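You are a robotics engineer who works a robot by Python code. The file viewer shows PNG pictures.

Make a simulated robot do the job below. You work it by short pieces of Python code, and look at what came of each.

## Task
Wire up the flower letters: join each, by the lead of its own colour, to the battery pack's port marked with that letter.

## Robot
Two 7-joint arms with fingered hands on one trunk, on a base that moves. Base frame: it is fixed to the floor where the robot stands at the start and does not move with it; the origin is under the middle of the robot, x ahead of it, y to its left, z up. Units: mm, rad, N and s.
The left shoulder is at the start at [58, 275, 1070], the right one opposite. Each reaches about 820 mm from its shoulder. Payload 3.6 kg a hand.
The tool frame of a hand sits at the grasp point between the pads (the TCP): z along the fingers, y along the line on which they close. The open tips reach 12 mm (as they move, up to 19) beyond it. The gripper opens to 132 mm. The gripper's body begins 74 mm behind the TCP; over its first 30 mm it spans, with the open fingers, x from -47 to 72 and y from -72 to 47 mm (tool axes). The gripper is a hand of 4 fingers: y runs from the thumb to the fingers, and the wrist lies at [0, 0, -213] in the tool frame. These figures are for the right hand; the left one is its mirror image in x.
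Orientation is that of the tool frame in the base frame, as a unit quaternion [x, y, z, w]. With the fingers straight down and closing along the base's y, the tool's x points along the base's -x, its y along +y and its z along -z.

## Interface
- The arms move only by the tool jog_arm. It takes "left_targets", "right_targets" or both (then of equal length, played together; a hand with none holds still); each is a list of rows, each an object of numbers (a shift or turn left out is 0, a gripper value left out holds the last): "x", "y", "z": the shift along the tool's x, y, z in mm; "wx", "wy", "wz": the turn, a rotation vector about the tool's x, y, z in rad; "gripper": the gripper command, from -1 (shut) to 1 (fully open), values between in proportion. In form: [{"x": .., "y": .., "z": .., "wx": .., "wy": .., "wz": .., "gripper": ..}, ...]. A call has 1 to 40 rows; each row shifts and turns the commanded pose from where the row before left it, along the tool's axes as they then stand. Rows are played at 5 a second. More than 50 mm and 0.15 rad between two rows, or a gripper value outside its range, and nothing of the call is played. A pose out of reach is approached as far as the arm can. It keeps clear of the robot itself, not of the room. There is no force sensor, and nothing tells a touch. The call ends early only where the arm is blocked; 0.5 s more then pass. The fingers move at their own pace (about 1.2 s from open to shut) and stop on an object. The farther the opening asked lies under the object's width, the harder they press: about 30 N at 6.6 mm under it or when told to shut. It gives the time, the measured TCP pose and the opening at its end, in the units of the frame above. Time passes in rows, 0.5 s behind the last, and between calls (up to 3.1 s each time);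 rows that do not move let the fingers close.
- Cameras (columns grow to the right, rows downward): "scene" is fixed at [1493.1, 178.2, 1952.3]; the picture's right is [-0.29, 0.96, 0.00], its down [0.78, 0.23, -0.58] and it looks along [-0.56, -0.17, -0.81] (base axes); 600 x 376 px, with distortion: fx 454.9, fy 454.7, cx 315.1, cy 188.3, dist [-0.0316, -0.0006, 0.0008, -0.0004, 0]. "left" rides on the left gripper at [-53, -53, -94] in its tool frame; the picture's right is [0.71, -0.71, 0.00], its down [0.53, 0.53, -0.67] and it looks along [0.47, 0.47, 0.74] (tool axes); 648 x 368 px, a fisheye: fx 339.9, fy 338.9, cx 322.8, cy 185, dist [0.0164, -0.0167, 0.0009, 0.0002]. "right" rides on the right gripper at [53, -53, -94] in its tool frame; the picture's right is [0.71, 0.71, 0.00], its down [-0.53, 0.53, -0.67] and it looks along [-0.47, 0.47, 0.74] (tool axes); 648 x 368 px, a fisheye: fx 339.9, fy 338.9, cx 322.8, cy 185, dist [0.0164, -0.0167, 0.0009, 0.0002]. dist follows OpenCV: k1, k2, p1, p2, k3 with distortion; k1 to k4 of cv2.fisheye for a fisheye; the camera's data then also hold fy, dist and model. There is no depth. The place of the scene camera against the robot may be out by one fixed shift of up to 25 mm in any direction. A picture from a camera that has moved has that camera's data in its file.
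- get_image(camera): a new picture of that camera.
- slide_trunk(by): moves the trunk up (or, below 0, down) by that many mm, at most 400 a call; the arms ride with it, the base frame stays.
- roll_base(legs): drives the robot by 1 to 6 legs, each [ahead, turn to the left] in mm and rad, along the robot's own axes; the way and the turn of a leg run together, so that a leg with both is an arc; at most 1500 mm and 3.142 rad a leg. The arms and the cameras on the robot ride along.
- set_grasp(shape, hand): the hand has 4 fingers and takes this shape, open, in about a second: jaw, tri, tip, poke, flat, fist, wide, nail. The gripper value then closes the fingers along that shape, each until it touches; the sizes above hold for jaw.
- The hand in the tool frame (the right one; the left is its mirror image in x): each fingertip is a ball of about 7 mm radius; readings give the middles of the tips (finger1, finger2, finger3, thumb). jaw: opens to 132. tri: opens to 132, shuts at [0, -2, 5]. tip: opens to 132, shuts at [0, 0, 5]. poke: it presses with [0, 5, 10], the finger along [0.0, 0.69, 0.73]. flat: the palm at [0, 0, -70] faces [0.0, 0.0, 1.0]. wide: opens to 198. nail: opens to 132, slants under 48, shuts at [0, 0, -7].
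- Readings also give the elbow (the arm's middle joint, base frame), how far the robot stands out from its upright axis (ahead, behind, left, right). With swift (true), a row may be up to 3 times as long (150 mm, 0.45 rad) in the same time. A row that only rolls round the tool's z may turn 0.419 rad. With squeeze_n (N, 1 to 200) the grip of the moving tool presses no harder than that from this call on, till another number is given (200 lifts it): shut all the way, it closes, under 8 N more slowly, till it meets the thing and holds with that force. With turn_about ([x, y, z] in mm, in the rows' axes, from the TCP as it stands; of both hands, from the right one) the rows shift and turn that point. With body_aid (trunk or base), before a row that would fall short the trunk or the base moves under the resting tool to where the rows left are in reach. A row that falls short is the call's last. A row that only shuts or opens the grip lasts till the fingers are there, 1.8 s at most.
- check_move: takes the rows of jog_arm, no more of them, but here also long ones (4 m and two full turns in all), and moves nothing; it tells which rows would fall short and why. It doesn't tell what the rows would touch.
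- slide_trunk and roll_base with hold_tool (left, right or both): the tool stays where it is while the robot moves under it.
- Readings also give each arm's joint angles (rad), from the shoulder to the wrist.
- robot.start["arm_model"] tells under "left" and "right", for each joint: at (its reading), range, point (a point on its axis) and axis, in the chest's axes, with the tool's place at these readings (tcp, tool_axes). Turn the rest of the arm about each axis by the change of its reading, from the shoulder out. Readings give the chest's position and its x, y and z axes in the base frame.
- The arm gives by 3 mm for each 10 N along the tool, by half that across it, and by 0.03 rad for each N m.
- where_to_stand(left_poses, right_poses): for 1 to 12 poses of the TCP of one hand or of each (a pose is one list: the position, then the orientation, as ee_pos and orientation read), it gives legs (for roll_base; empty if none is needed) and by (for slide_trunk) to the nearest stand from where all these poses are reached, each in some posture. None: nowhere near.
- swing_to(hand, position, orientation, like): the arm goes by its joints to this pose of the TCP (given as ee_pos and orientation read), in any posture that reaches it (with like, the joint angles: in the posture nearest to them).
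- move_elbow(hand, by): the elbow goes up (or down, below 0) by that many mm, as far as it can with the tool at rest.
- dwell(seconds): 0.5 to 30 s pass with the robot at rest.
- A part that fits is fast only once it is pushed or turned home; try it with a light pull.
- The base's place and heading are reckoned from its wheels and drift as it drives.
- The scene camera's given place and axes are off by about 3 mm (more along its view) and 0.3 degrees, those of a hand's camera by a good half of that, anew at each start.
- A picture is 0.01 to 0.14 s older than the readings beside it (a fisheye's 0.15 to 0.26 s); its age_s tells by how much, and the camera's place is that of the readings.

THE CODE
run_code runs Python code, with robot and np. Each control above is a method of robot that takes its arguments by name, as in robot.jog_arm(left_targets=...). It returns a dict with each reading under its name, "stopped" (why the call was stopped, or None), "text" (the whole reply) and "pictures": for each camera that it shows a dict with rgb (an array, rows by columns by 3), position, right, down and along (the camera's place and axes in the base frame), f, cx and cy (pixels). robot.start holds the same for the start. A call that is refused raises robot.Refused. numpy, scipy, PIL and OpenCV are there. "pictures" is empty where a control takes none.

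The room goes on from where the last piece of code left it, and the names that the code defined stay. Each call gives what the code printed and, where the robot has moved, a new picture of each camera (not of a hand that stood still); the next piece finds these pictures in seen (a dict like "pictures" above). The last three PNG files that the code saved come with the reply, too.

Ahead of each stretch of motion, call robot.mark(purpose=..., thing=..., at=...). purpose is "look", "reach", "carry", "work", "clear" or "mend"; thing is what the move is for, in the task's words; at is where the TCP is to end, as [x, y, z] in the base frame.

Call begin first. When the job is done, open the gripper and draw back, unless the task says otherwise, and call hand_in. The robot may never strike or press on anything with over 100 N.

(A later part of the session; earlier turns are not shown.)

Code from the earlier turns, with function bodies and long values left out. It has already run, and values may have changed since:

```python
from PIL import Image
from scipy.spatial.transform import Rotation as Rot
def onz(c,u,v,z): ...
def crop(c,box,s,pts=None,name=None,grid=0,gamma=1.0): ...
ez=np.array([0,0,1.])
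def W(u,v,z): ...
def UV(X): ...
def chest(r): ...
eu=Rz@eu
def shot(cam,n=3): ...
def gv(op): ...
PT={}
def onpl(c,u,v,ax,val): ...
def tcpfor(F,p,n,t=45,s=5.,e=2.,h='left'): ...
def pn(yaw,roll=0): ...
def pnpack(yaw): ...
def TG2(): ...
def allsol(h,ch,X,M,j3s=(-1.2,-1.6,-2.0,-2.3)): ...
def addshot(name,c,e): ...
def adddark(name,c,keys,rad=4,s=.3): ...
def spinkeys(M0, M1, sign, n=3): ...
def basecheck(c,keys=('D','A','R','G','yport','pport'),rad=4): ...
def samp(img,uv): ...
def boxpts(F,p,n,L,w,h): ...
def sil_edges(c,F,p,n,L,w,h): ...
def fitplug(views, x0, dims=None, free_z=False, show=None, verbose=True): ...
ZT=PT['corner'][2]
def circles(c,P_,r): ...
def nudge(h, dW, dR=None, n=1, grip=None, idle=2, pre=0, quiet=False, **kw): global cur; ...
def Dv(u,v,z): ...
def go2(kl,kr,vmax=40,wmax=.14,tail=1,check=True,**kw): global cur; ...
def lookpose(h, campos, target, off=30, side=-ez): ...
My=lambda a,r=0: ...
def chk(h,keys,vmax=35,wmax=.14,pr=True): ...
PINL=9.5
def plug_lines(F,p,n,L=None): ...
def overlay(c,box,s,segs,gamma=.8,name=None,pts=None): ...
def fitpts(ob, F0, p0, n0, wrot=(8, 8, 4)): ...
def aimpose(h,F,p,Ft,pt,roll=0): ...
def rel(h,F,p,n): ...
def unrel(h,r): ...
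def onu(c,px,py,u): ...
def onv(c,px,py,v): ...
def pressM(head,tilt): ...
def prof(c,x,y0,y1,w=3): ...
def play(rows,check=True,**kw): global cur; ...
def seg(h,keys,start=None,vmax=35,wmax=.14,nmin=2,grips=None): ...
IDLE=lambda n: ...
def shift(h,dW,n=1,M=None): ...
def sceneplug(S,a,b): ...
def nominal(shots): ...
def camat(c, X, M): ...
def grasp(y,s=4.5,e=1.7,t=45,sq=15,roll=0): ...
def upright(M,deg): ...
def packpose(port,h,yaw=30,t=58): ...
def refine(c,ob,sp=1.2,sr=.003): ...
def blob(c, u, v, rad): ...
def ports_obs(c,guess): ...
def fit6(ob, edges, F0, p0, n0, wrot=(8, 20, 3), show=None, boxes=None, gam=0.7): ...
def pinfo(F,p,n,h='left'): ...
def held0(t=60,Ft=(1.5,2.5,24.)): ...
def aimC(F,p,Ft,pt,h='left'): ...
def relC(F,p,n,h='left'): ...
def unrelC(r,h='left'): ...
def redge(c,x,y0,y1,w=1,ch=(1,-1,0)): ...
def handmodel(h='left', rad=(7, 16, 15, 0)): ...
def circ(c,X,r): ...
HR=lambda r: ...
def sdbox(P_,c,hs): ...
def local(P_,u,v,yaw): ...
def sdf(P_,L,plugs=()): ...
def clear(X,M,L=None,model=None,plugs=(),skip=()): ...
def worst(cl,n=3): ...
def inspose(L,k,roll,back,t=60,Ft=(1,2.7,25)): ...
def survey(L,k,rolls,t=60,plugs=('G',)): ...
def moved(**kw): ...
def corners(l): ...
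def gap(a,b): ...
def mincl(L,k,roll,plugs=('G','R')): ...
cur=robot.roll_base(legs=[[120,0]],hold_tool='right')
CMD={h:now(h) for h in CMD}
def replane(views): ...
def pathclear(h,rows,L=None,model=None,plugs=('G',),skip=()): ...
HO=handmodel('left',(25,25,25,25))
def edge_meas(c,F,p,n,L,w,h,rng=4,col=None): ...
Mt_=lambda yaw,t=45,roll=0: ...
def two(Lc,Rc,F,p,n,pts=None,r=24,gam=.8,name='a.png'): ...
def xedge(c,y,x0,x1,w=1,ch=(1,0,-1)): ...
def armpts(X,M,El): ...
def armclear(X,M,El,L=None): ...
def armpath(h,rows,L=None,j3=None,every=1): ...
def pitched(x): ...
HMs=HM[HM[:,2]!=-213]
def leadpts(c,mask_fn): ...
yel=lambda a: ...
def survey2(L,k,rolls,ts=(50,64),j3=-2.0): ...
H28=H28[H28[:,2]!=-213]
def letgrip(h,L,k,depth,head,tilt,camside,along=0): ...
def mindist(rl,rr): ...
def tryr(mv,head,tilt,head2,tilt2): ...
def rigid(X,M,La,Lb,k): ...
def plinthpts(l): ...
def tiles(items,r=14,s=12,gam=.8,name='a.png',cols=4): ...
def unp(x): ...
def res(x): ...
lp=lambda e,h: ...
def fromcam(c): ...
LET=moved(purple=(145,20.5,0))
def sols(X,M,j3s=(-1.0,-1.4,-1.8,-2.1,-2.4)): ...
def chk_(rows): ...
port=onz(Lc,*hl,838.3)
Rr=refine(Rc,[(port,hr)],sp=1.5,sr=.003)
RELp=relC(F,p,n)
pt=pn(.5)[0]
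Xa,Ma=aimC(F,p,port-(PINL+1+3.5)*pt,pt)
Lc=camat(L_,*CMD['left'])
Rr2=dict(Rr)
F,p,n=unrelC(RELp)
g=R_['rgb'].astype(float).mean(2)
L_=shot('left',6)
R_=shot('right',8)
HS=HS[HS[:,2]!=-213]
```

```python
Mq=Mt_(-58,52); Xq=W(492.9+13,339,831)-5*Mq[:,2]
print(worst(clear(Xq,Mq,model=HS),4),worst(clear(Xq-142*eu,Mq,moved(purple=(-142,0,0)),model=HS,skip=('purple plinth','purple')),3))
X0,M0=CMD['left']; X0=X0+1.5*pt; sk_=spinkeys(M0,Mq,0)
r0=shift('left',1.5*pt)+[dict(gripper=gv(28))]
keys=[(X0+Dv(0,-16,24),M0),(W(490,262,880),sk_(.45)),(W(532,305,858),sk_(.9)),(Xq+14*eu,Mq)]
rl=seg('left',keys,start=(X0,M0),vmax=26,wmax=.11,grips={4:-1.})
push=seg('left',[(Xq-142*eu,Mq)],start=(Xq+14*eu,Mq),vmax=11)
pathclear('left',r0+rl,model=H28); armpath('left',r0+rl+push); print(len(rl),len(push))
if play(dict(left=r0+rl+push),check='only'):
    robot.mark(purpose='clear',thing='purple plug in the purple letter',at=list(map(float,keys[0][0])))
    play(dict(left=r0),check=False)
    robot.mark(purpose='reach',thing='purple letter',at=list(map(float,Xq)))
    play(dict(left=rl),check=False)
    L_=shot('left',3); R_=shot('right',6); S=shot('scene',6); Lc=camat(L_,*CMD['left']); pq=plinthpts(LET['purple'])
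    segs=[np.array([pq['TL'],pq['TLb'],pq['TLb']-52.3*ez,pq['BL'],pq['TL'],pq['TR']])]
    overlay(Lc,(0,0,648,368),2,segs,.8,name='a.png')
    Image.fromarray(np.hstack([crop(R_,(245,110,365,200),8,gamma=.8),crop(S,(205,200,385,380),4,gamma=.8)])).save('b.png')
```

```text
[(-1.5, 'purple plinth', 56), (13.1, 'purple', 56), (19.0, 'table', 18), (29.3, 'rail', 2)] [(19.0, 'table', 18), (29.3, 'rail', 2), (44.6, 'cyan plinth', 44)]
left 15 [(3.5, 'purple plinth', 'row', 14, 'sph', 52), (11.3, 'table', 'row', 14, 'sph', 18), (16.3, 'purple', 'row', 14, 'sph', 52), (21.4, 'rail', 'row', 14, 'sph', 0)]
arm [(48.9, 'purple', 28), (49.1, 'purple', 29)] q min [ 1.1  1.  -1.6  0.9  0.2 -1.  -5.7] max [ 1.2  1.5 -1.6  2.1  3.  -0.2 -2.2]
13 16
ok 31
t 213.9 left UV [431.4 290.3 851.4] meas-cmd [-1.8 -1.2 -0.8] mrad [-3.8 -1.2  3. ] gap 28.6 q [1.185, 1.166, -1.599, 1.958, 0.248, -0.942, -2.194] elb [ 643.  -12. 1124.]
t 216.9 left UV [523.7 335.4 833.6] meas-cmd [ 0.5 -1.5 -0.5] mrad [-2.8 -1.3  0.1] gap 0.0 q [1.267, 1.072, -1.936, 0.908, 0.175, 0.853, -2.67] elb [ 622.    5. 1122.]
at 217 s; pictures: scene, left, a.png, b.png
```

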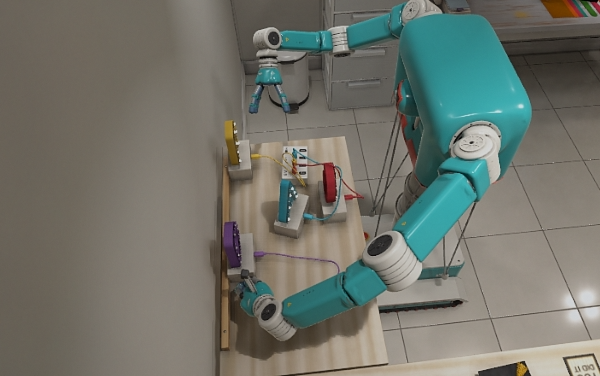

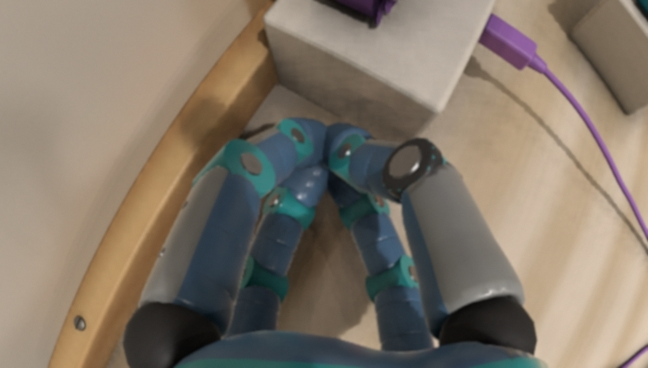

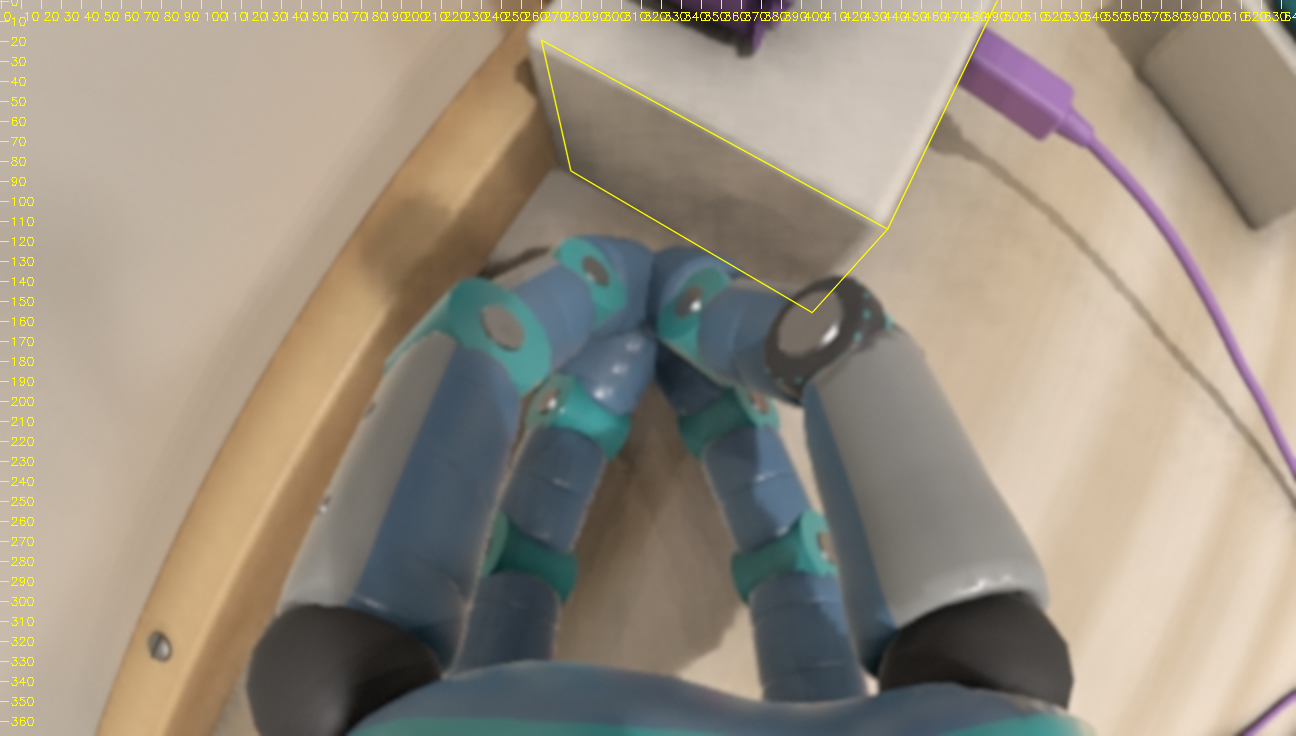

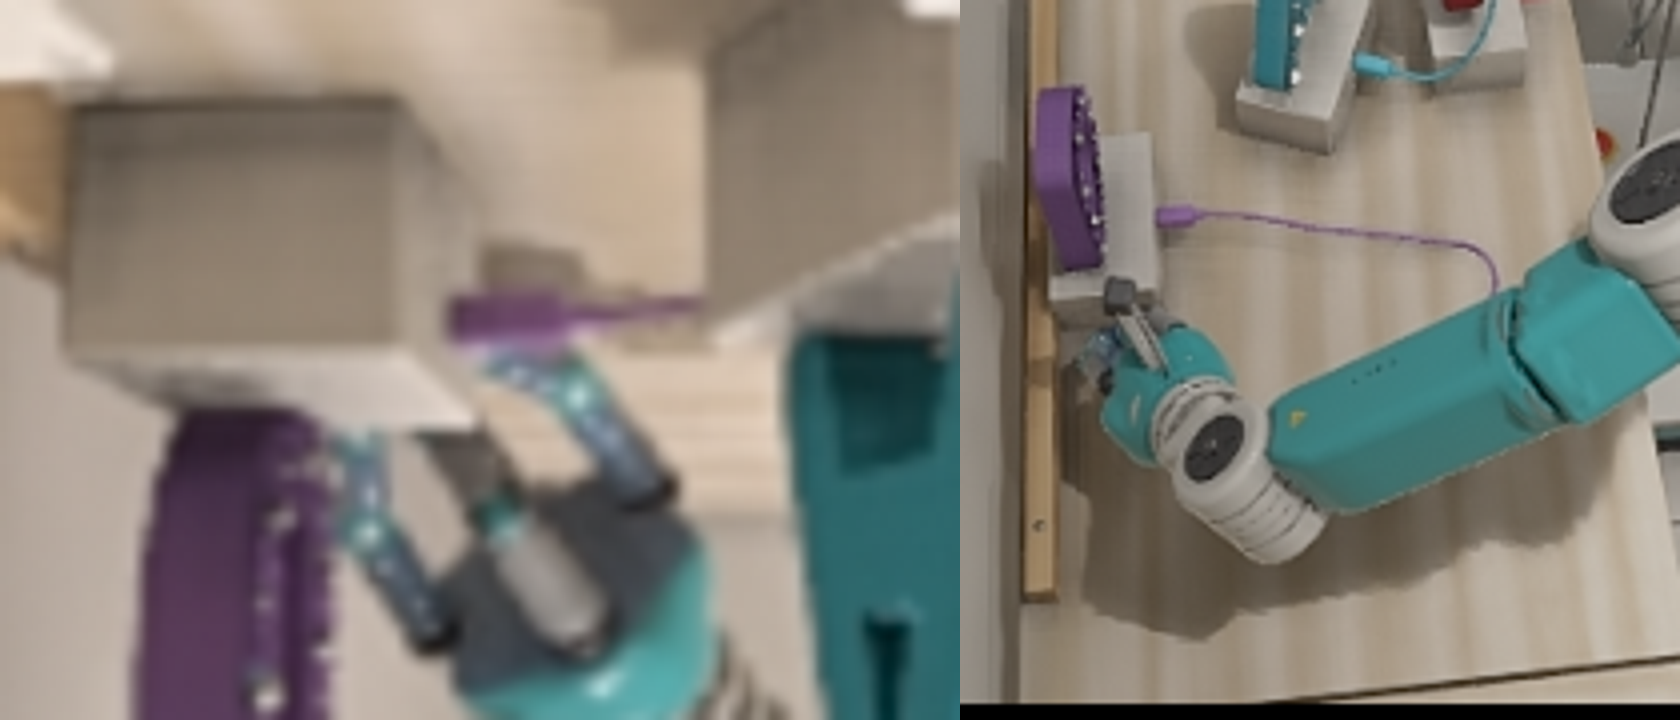

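```python
X0,M0=CMD['left']; Xs=Xq+Dv(0,6,-3); Xend=Xs-141*eu
robot.mark(purpose='work',thing='slide the purple letter back to its place',at=list(map(float,Xend)))
push=seg('left',[(Xs+2*eu,Mq),(Xend,Mq)],vmax=11)
pathclear('left',push,model=HS,skip=('purple','purple plinth'))
play(dict(left=push[:9]))
L_=shot('left',3); R_=shot('right',4); S=shot('scene',6)
Image.fromarray(np.hstack([crop(R_,(235,100,365,200),7,gamma=.8),crop(S,(205,170,385,345),4,gamma=.8)])).save('b.png')
```

```text
left 17 [(11.9, 'rail', 'row', 8, 'sph', 1), (16.0, 'table', 'row', 1, 'sph', 18), (29.4, 'wall', 'row', 8, 'sph', 10), (50.0, 'cyan plinth', 'row', 16, 'sph', 44)]
t 219.2 left UV [440.2 353.  829.8] meas-cmd [-0.  -1.3 -1.3] mrad [-1.2 -5.   1.1] gap 0.0 q [1.344, 0.995, -1.96, 1.052, 0.188, 0.646, -2.62] elb [ 603.   27. 1131.]
at 219 s; pictures: scene, left, b.png
```

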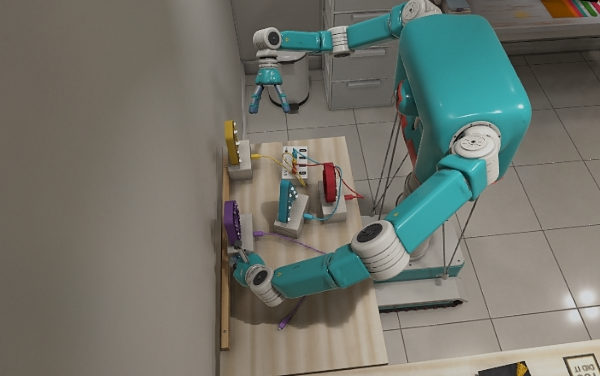

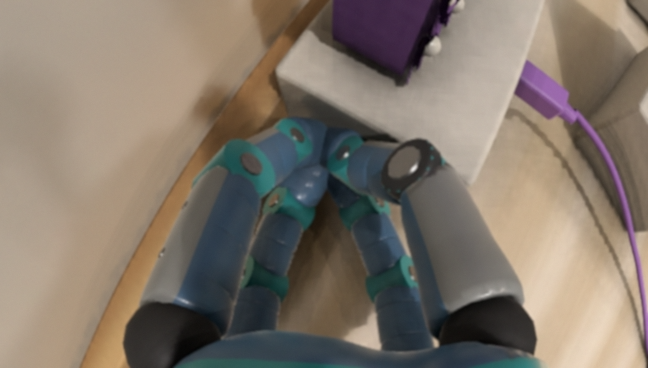

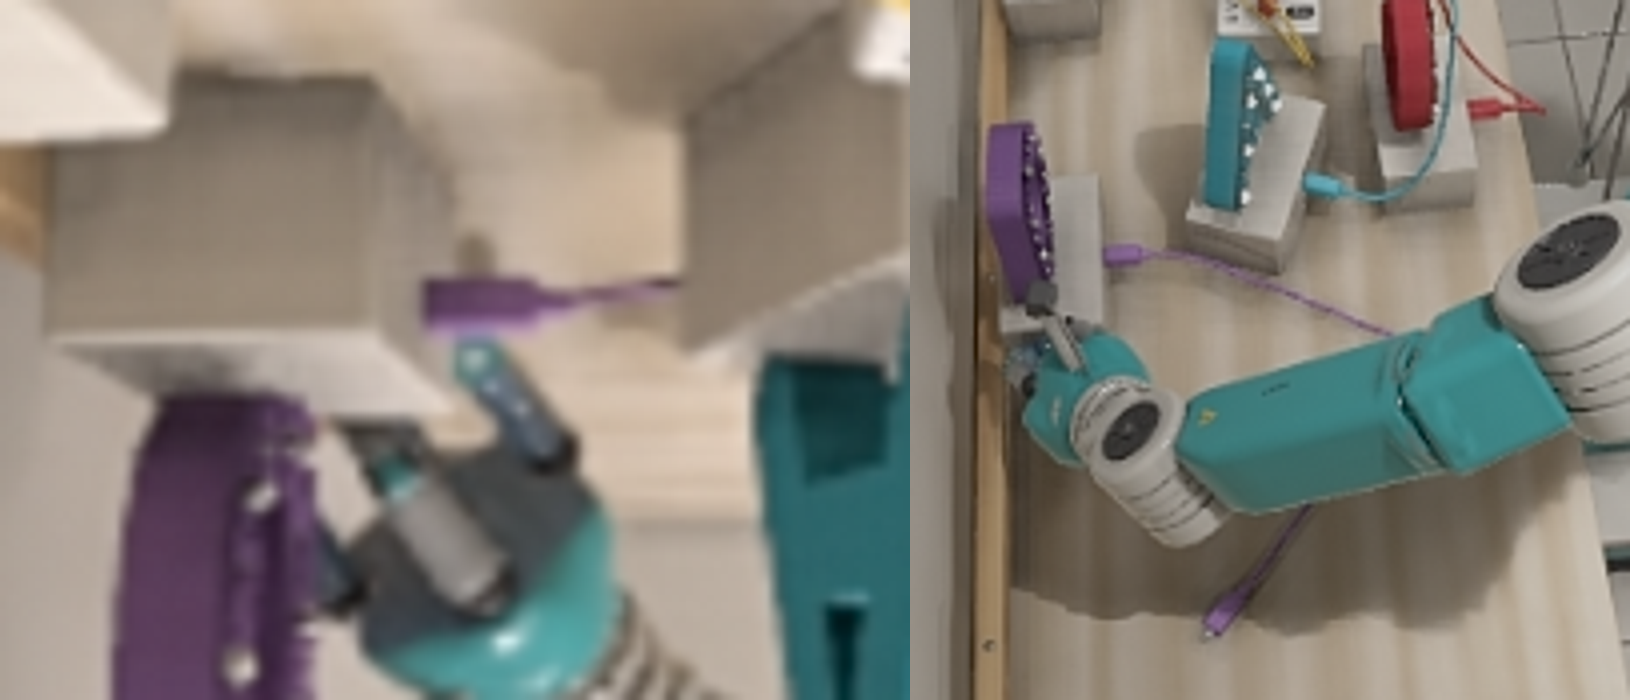

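```python
X0,M0=CMD['left']; du=UV(Xend)[0]-UV(X0)[0]; print(du)
play(dict(left=seg('left',[(X0+Dv(du+2,-2,0),M0)],vmax=11)))
L_=shot('left',3); R_=shot('right',5); S=shot('scene',8)
LET['purple'][:3]=[294,311.5,0]
Rc=camat(R_,*CMD['right']); Rc=refine(Rc,ports_obs(Rc,{'D':(429.3,74.5,5)})); pq=plinthpts(LET['purple']); segs=[np.array([pq[k] for k in ('TL','TR','BR','BL','TL')]),np.array([pq['TR'],pq['TRb'],pq['TRb']-52.3*ez,pq['BR']])]
Image.fromarray(np.hstack([overlay(Rc,(225,90,365,195),7,segs,.8),overlay(S,(205,160,385,344),4,segs,.8)[:735]])).save('b.png')
crop(S,(265,290,335,340),14,grid=5,gamma=.8,name='a.png')
```

```text
-72.04772661636957
t 221.3 left UV [372.7 351.2 830.6] meas-cmd [ 2.5 -1.1 -0.5] mrad [-4.  -1.8  2.4] gap 0.0 q [1.401, 0.939, -1.965, 1.194, 0.209, 0.461, -2.59] elb [ 584.   40. 1138.]
refine [ 1.4  0.6 -0.3] [-0.7  2.1  1. ] res px [0.1 0. ]
at 221 s; pictures: scene, left, b.png, a.png
```

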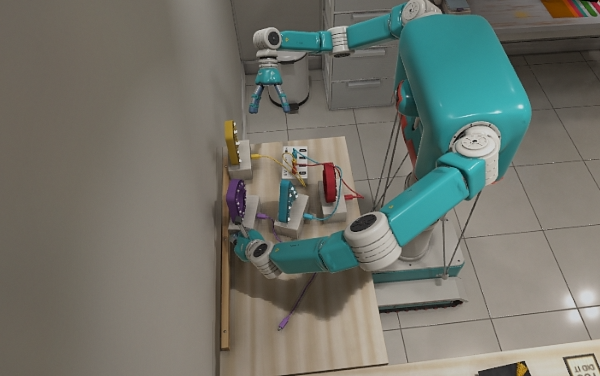

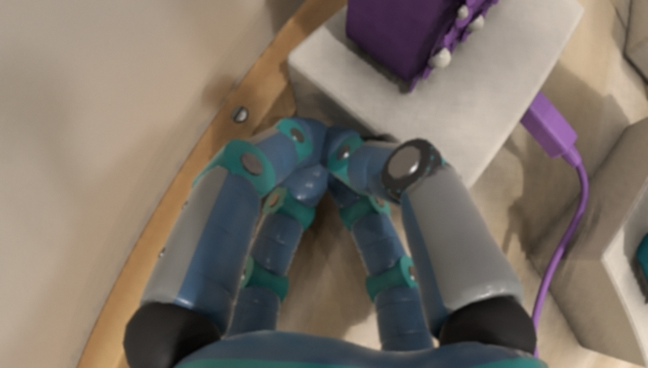

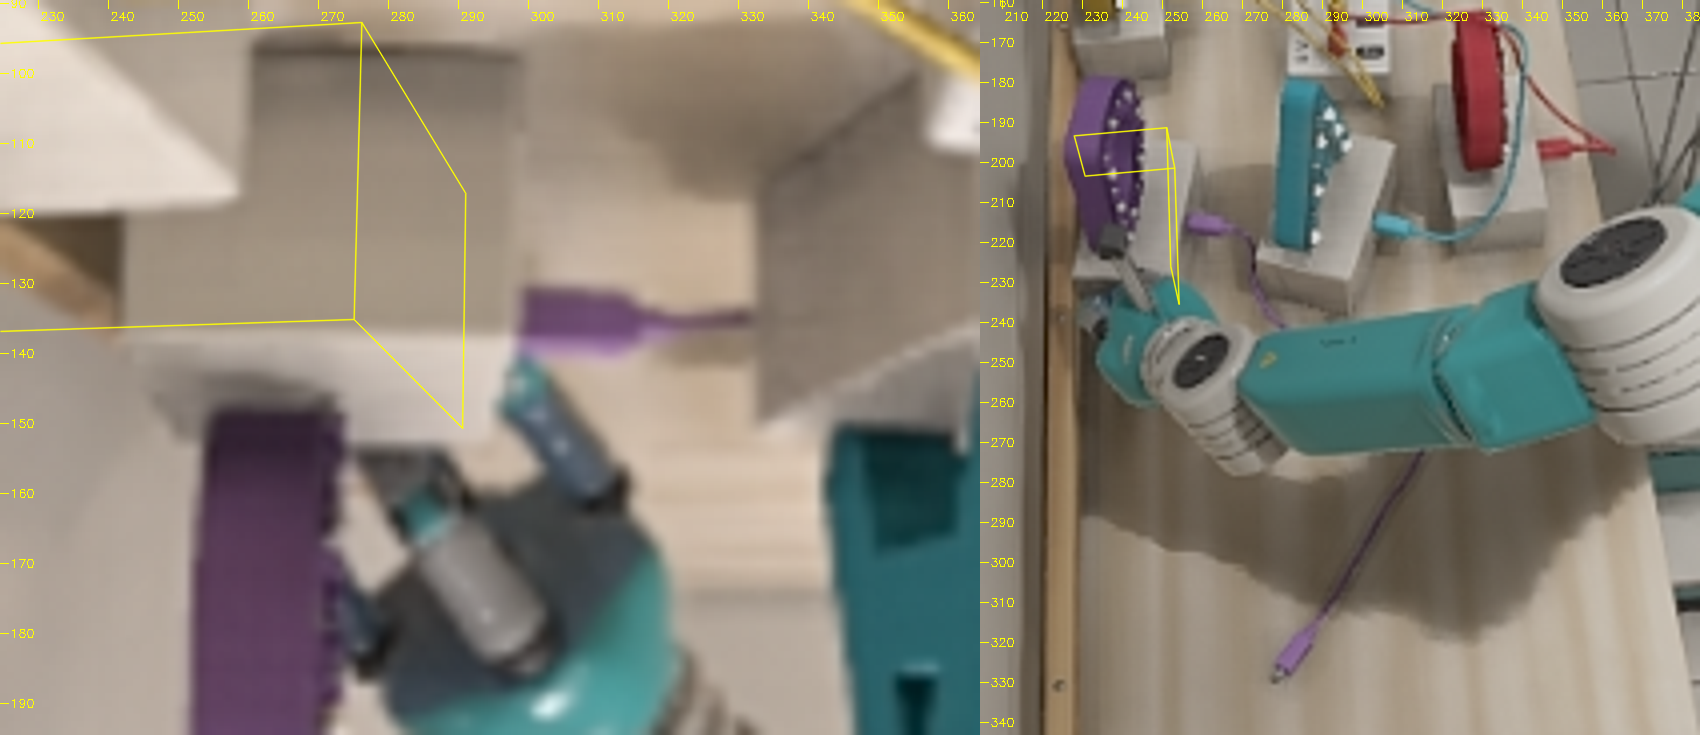

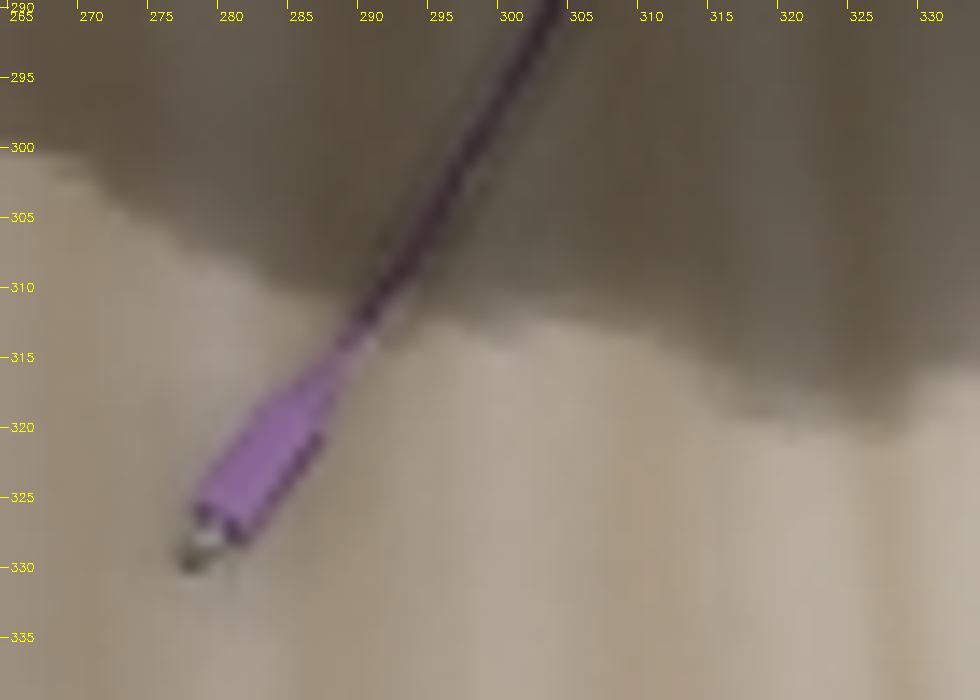

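```python
Lc=camat(L_,*CMD['left'])
cs=[UV(onz(Lc,*q,852.7)) for q in [(288,60),(468,189),(584,11)]]; print(cs)
d=cs[1]-cs[2]; yawp=-np.degrees(np.arctan2(d[1],d[0])); mid=(cs[1]+cs[2])/2; ctr=(cs[0]+cs[2])/2; print(yawp,mid,ctr,np.linalg.norm(ctr[:2]-[286.3,322.8]))
LET['purple'][:3]=[mid[0],mid[1],yawp]
f,yw=sceneplug(S,(280.3,326.8),(285.8,319.5)); print(f,yw)
Xg,Mg=tcpfor(W(*f,ZT+5.5),*pn(yw),s=5,e=1.7); Xp=Xg-8*Mg[:,2]+24*ez
X0,M0=CMD['left']; sk_=spinkeys(M0,Mg,0)
keys=[(X0+Dv(30,-8,10),M0),(W(480,295,880),sk_(.35)),(W(570,245,885),sk_(.8)),(Xp+Dv(-4,-3,12),sk_(.98)),(Xp,Mg)]
rl=seg('left',keys,vmax=32,wmax=.13,grips={5:gv(36)})+IDLE(2)
pathclear('left',rl,model=HS); pathclear('left',rl,model=HO,skip=('purple plinth','purple')); armpath('left',rl); sols(Xp,Mg,(-1.6,-2.0))
play(dict(left=rl+seg('left',[(Xg,Mg)],start=(Xp,Mg))),check='only')
```

```text
[array([352.2, 378.2, 852.7]), array([358.2, 310.4, 852.7]), array([247.4, 289.5, 852.7])]
-10.670467626445001 [302.8 300.  852.7] [299.8 333.9 852.7] 17.44763249967378
[627.3 254.6] 49.03675339614374
left 20 [(9.6, 'purple plinth', 'row', 0, 'sph', 56), (17.9, 'rail', 'row', 0, 'sph', 1), (18.9, 'purple', 'row', 0, 'sph', 56), (20.2, 'table', 'row', 0, 'sph', 18)]
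left 20 [(10.3, 'table', 'row', 0, 'sph', 35), (11.4, 'rail', 'row', 0, 'sph', 0), (24.6, 'wall', 'row', 0, 'sph', 10), (57.8, 'cyan plinth', 'row', 0, 'sph', 44)]
arm [(97.7, 'wall', 0), (106.9, 'wall', 1)] q min [ 1.4  1.  -2.   1.2 -2.5  0.2 -2.6] max [ 1.6  1.4 -2.   2.   0.2  1.2  1.4]
   1.19 1.30 -1.60 1.87 -2.51 1.31 1.26 | 0.63 -1.31 -1.88 [ 668.  -41. 1147.]
   1.48 1.25 -2.00 1.86 -2.45 1.18 1.43 | 0.70 -1.18 -1.72 [ 646.  -18. 1191.]
ok 22
at 221 s; pictures: scene
```

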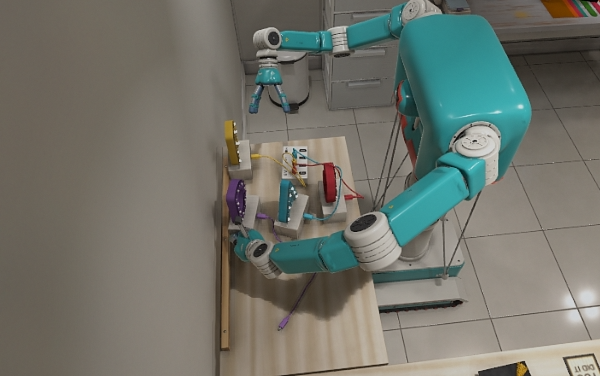

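```python
robot.mark(purpose='reach',thing='second plug of the purple lead',at=list(map(float,Xp)))
play(dict(left=rl),check=False)
L_=shot('left',5); S=shot('scene',5); Lc=camat(L_,*CMD['left'])
crop(L_,(280,80,380,220),7,gamma=.8,grid=10,name='a.png'); crop(S,(205,150,405,370),4,gamma=.8,name='b.png')
```

```text
t 225.5 left UV [611.  240.2 848.2] meas-cmd [-0.8 -0.9 -1.8] mrad [-4.3  0.8 -0.9] gap 35.8 q [1.583, 1.234, -2.129, 1.873, 0.714, -1.14, -1.656] elb [ 638.  -13. 1205.]
at 225 s; pictures: scene, left, a.png, b.png
```

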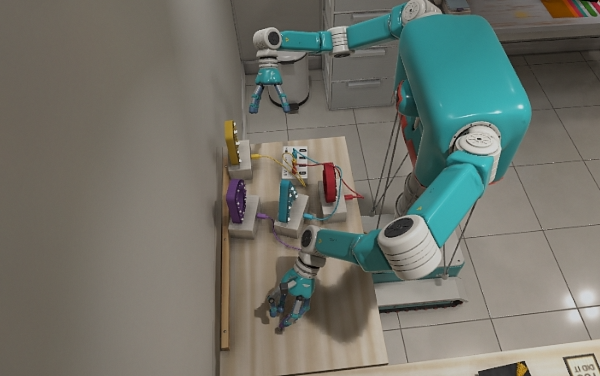

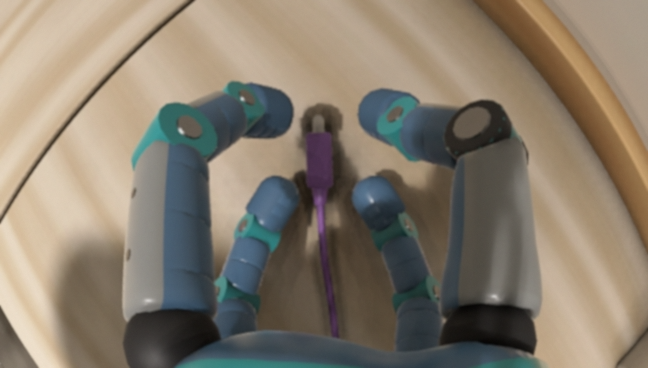

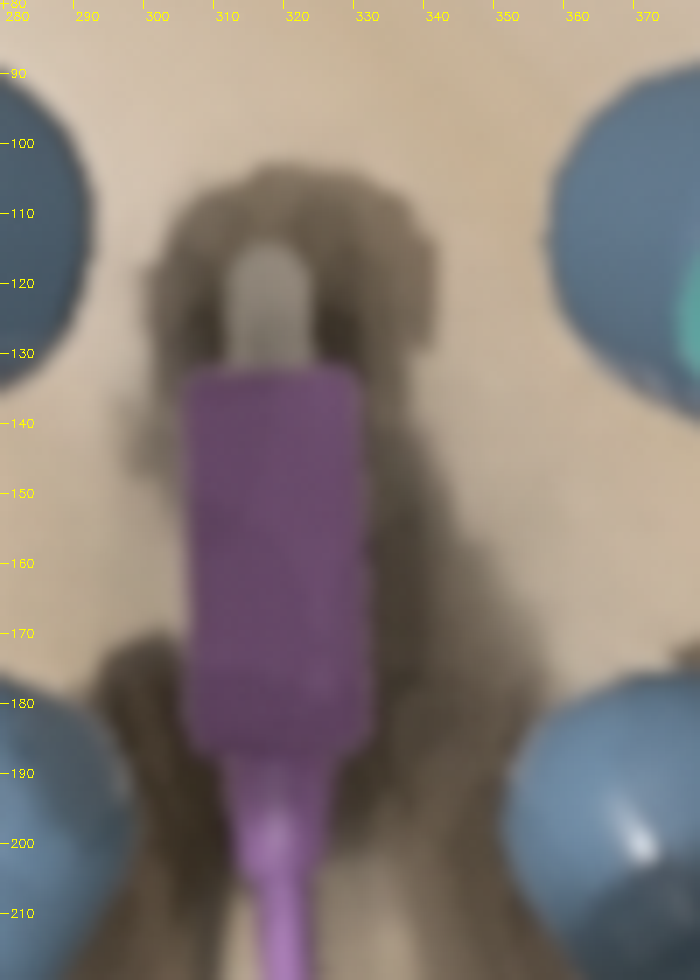

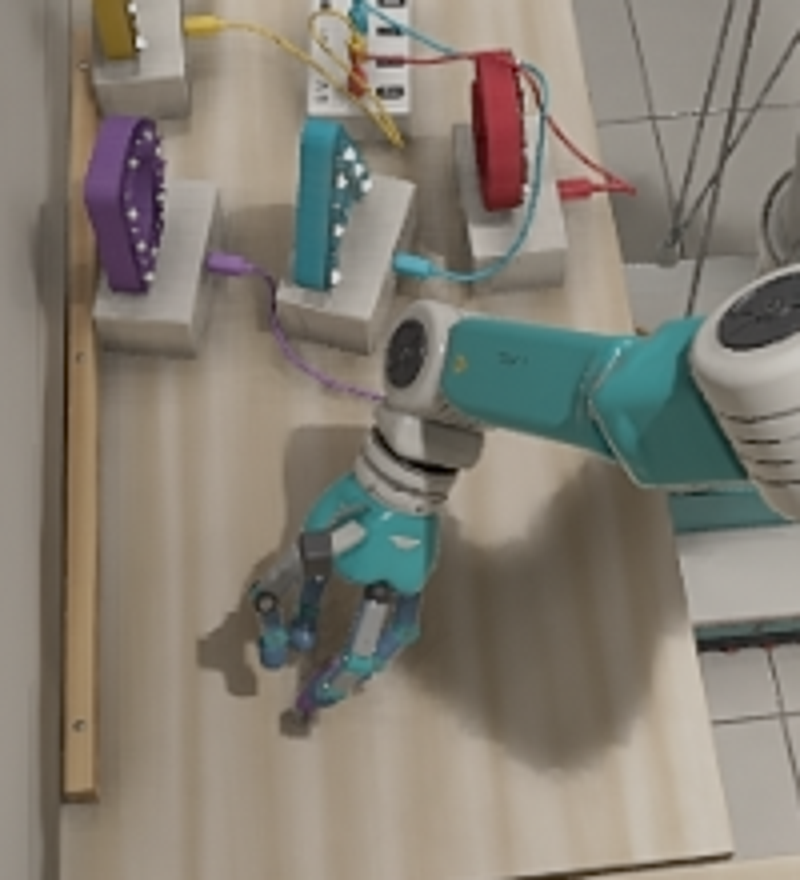

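```python
a_=UV(onz(Lc,318.3,132,ZT+11)); b_=UV(onz(Lc,319.4,186.8,ZT+11)); print(a_,b_,np.linalg.norm(a_-b_)); yw2=np.degrees(np.arctan2(*(a_-b_)[:2]))
y=fitplug([Lc],[a_[0],a_[1],yw2,ZT+5.5],show='b.png')
Xg,Mg=tcpfor(W(y[0],y[1],y[3]),*pn(y[2]),t=45,s=4.3,e=1.7); Xg=Xg-.4*np.cross(ez,pn(y[2])[0])
X1=Xg+3.5*ez
rl=seg('left',[(X1+12*ez,Mg),(X1,Mg)],vmax=7,wmax=.06,grips={3:gv(29)})+shift('left',-3.5*ez,1,Mg)+IDLE(1)+[dict(gripper=-1.)]+IDLE(1)
if abs(y[2]-yw2)<4 and abs(y[0]-a_[0])+abs(y[1]-a_[1])<2:
    robot.mark(purpose='reach',thing='second plug of the purple lead',at=list(map(float,Xg)))
    play(dict(left=rl),squeeze_n=15); print(cur['left_fingertips'])
    L_=shot('left',3); crop(L_,(270,80,390,230),6,name='a.png',grid=10,gamma=.8)
```

```text
[629.1 251.6 811.4] [609.2 235.2 811.4] 25.76223687241007
fit [629.2 251.5  51.1 805.9] rms px 0.25 [43]
t 229.0 left UV [616.3 241.9 821.5] meas-cmd [-0.6 -0.2  1.1] mrad [-0.3 -2.2 -3. ] gap 4.6 q [1.511, 1.176, -2.122, 1.798, 0.698, -1.127, -1.607] elb [ 631.   -2. 1187.]
[[-6.9, -0.2, 5.3], [0.1, 14.8, 6.2], [13.0, 0.2, 4.8], [0.2, -3.3, 3.8]]
at 229 s; pictures: scene, left, b.png, a.png
```

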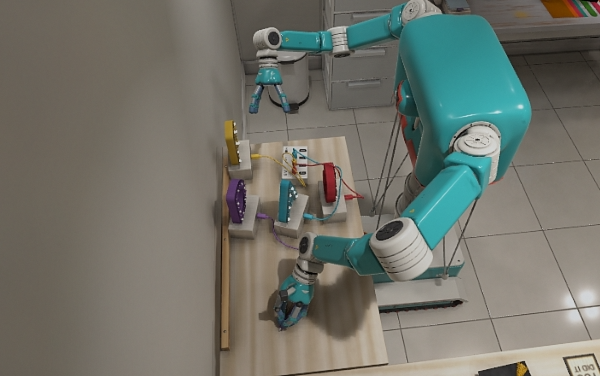

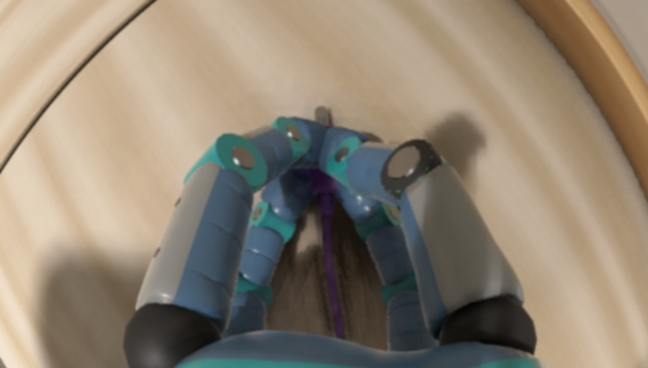

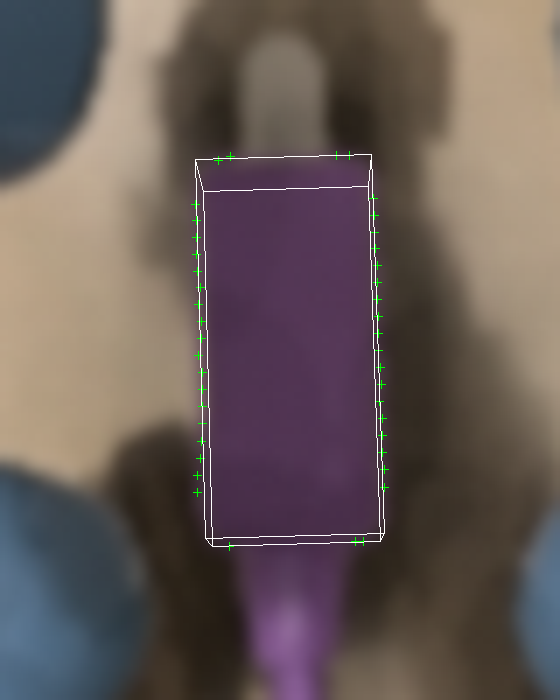

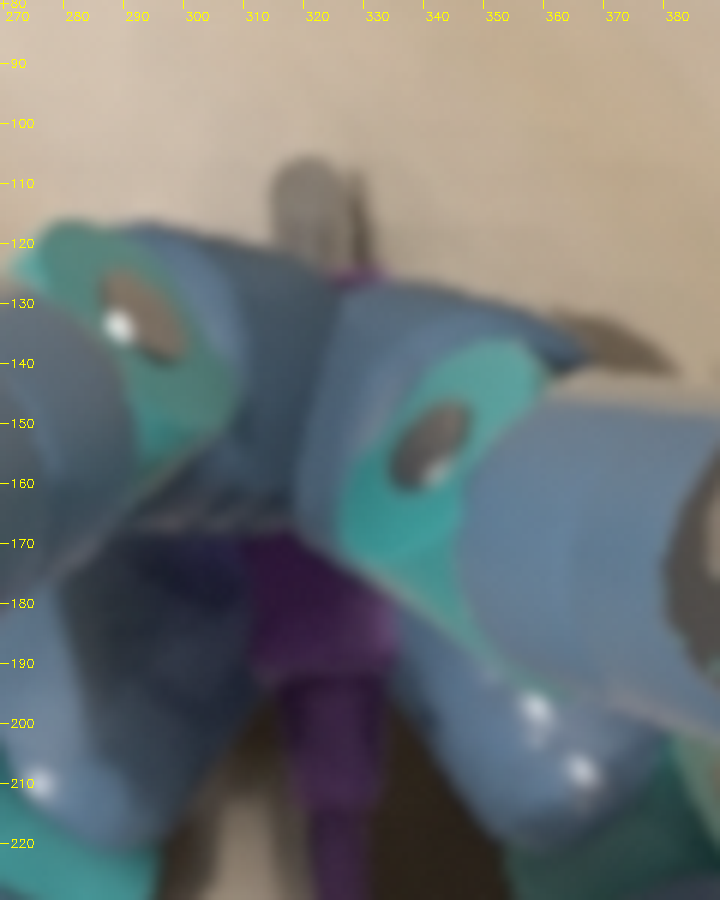

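```python
X0,M0=CMD['left']; Xe,Me=packpose(PT['D'],42,yaw=30,t=54)
sk_=spinkeys(M0,Me,-1)
keys=[(X0+Dv(-2,6,45),M0),(W(570,290,975),upright(sk_(.06),4)),(W(455,305,1075),upright(sk_(.18),12)),(W(310,290,1100),upright(sk_(.38),16)),(W(170,250,1060),upright(sk_(.65),14)),(W(92,190,985),upright(sk_(.93),4)),(Xe,Me)]
rows=seg('left',keys,vmax=40,wmax=.14)+IDLE(2)
pathclear('left',rows,model=HMs,plugs=('G','R','A')); armpath('left',rows); mindist(rows,[]); ok=play(dict(left=rows),check='only')
X,M=CMD['left']; k_=None
for i,r in enumerate(rows):
    X=X+M@np.array([r.get(k,0) for k in 'xyz']); M=M@Rot.from_rotvec([r.get(k,0) for k in ('wx','wy','wz')]).as_matrix()
    if k_ is None and UV(X)[0]<320: k_=i+1
print(k_)
if ok:
    robot.mark(purpose='carry',thing='second purple plug to port D of the battery pack',at=list(map(float,Xe)))
    play(dict(left=rows[:k_]),check=False)
    L_=shot('left',2); R_=shot('right',2); S=shot('scene',4)
    Image.fromarray(np.hstack([crop(R_,(220,40,480,330),3,gamma=.8),crop(S,(200,90,380,308),4,gamma=.8)[:870]])).save('a.png')
```

```text
left 30 [(18.5, 'table', 'row', 0, 'sph', 17), (27.2, 'plugA', 'row', 27, 'sph', 34), (50.1, 'plugR', 'row', 27, 'sph', 34), (53.2, 'pack', 'row', 27, 'sph', 0)]
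arm [(121.2, 'wall', 10), (121.8, 'wall', 9)] q min [ 1.6 -0.1 -2.1  1.3  0.7 -1.3 -1.8] max [ 2.4  1.2 -2.1  1.8  2.1 -1.   1.5]
hands apart [449, 450, 452, 449, 446, 446, 443, 436, 427, 408, 374, 341, 311, 284, 257, 231, 206, 185, 166, 151, 133, 113, 94, 77, 62, 58, 49, 47, 47, 47]
ok 30
14
t 232.4 left UV [ 292.6  284.6 1100. ] meas-cmd [ 0.3 -1.1  0.8] mrad [-0.6 -1.6 -3.9] gap 4.1 q [2.046, 0.726, -1.676, 1.422, 1.686, -1.553, -0.846] elb [ 464.   49. 1311.]
at 232 s; pictures: scene, left, a.png
```

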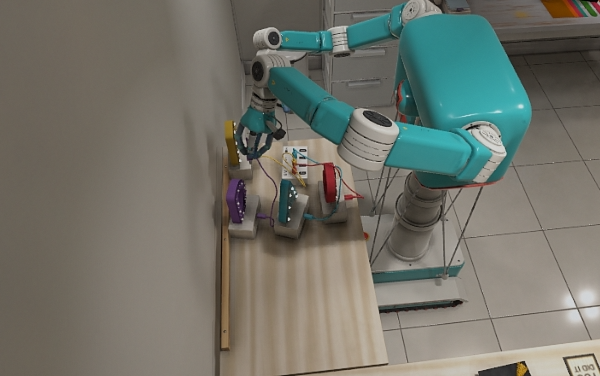

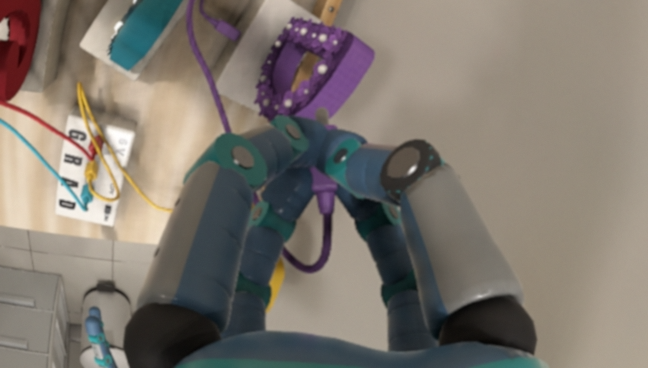

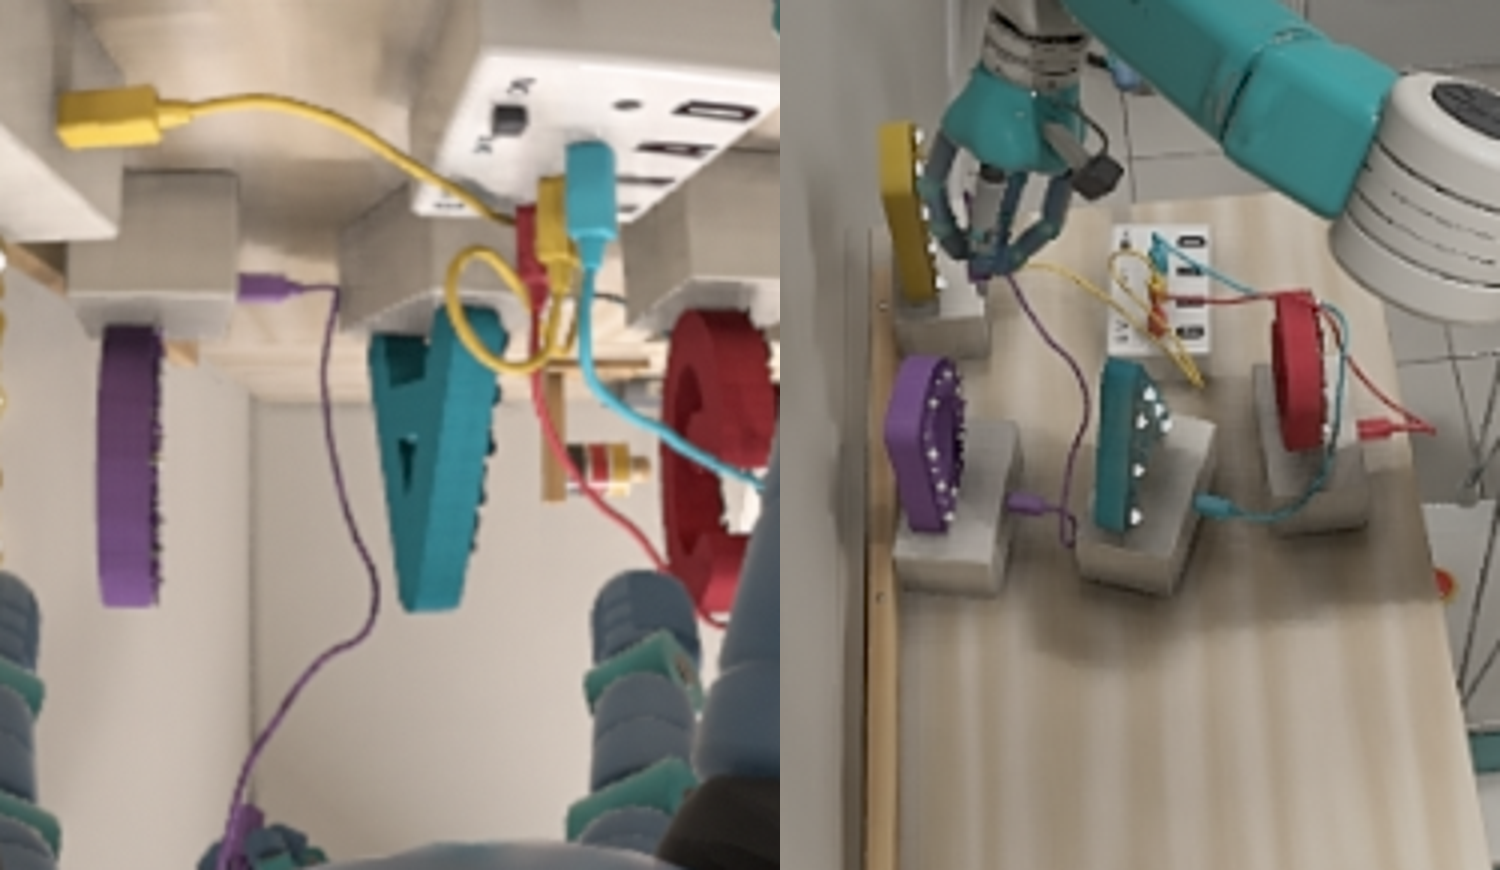

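```python
play(dict(left=rows[k_:]),check=False)
L_=shot('left',5); R_=shot('right',6); S=shot('scene',4); print(cur['left_fingertips'])
Image.fromarray(np.hstack([crop(R_,(270,40,500,330),3,gamma=.8),crop(S,(220,70,400,288),4,gamma=.8)[:870]])).save('b.png')
Image.fromarray(np.hstack([crop(L_,(285,90,365,230),7,gamma=.7,grid=10),crop(R_,(400,115,480,195),980/80,gamma=.7,grid=5)[:980]])).save('a.png')
```

```text
t 236.1 left UV [ 70.2 155.5 910.1] meas-cmd [-0.9 -0.1  0.4] mrad [-3.6 -0.2 -5.7] gap 4.1 q [1.813, 0.037, -1.613, 1.456, 1.262, -1.628, 1.552] elb [ 282.   63. 1182.]
[[-6.9, -0.2, 5.3], [-0.6, 14.2, 4.8], [14.6, 0.1, 4.1], [0.5, -2.5, 4.2]]
at 236 s; pictures: scene, left, b.png, a.png
```

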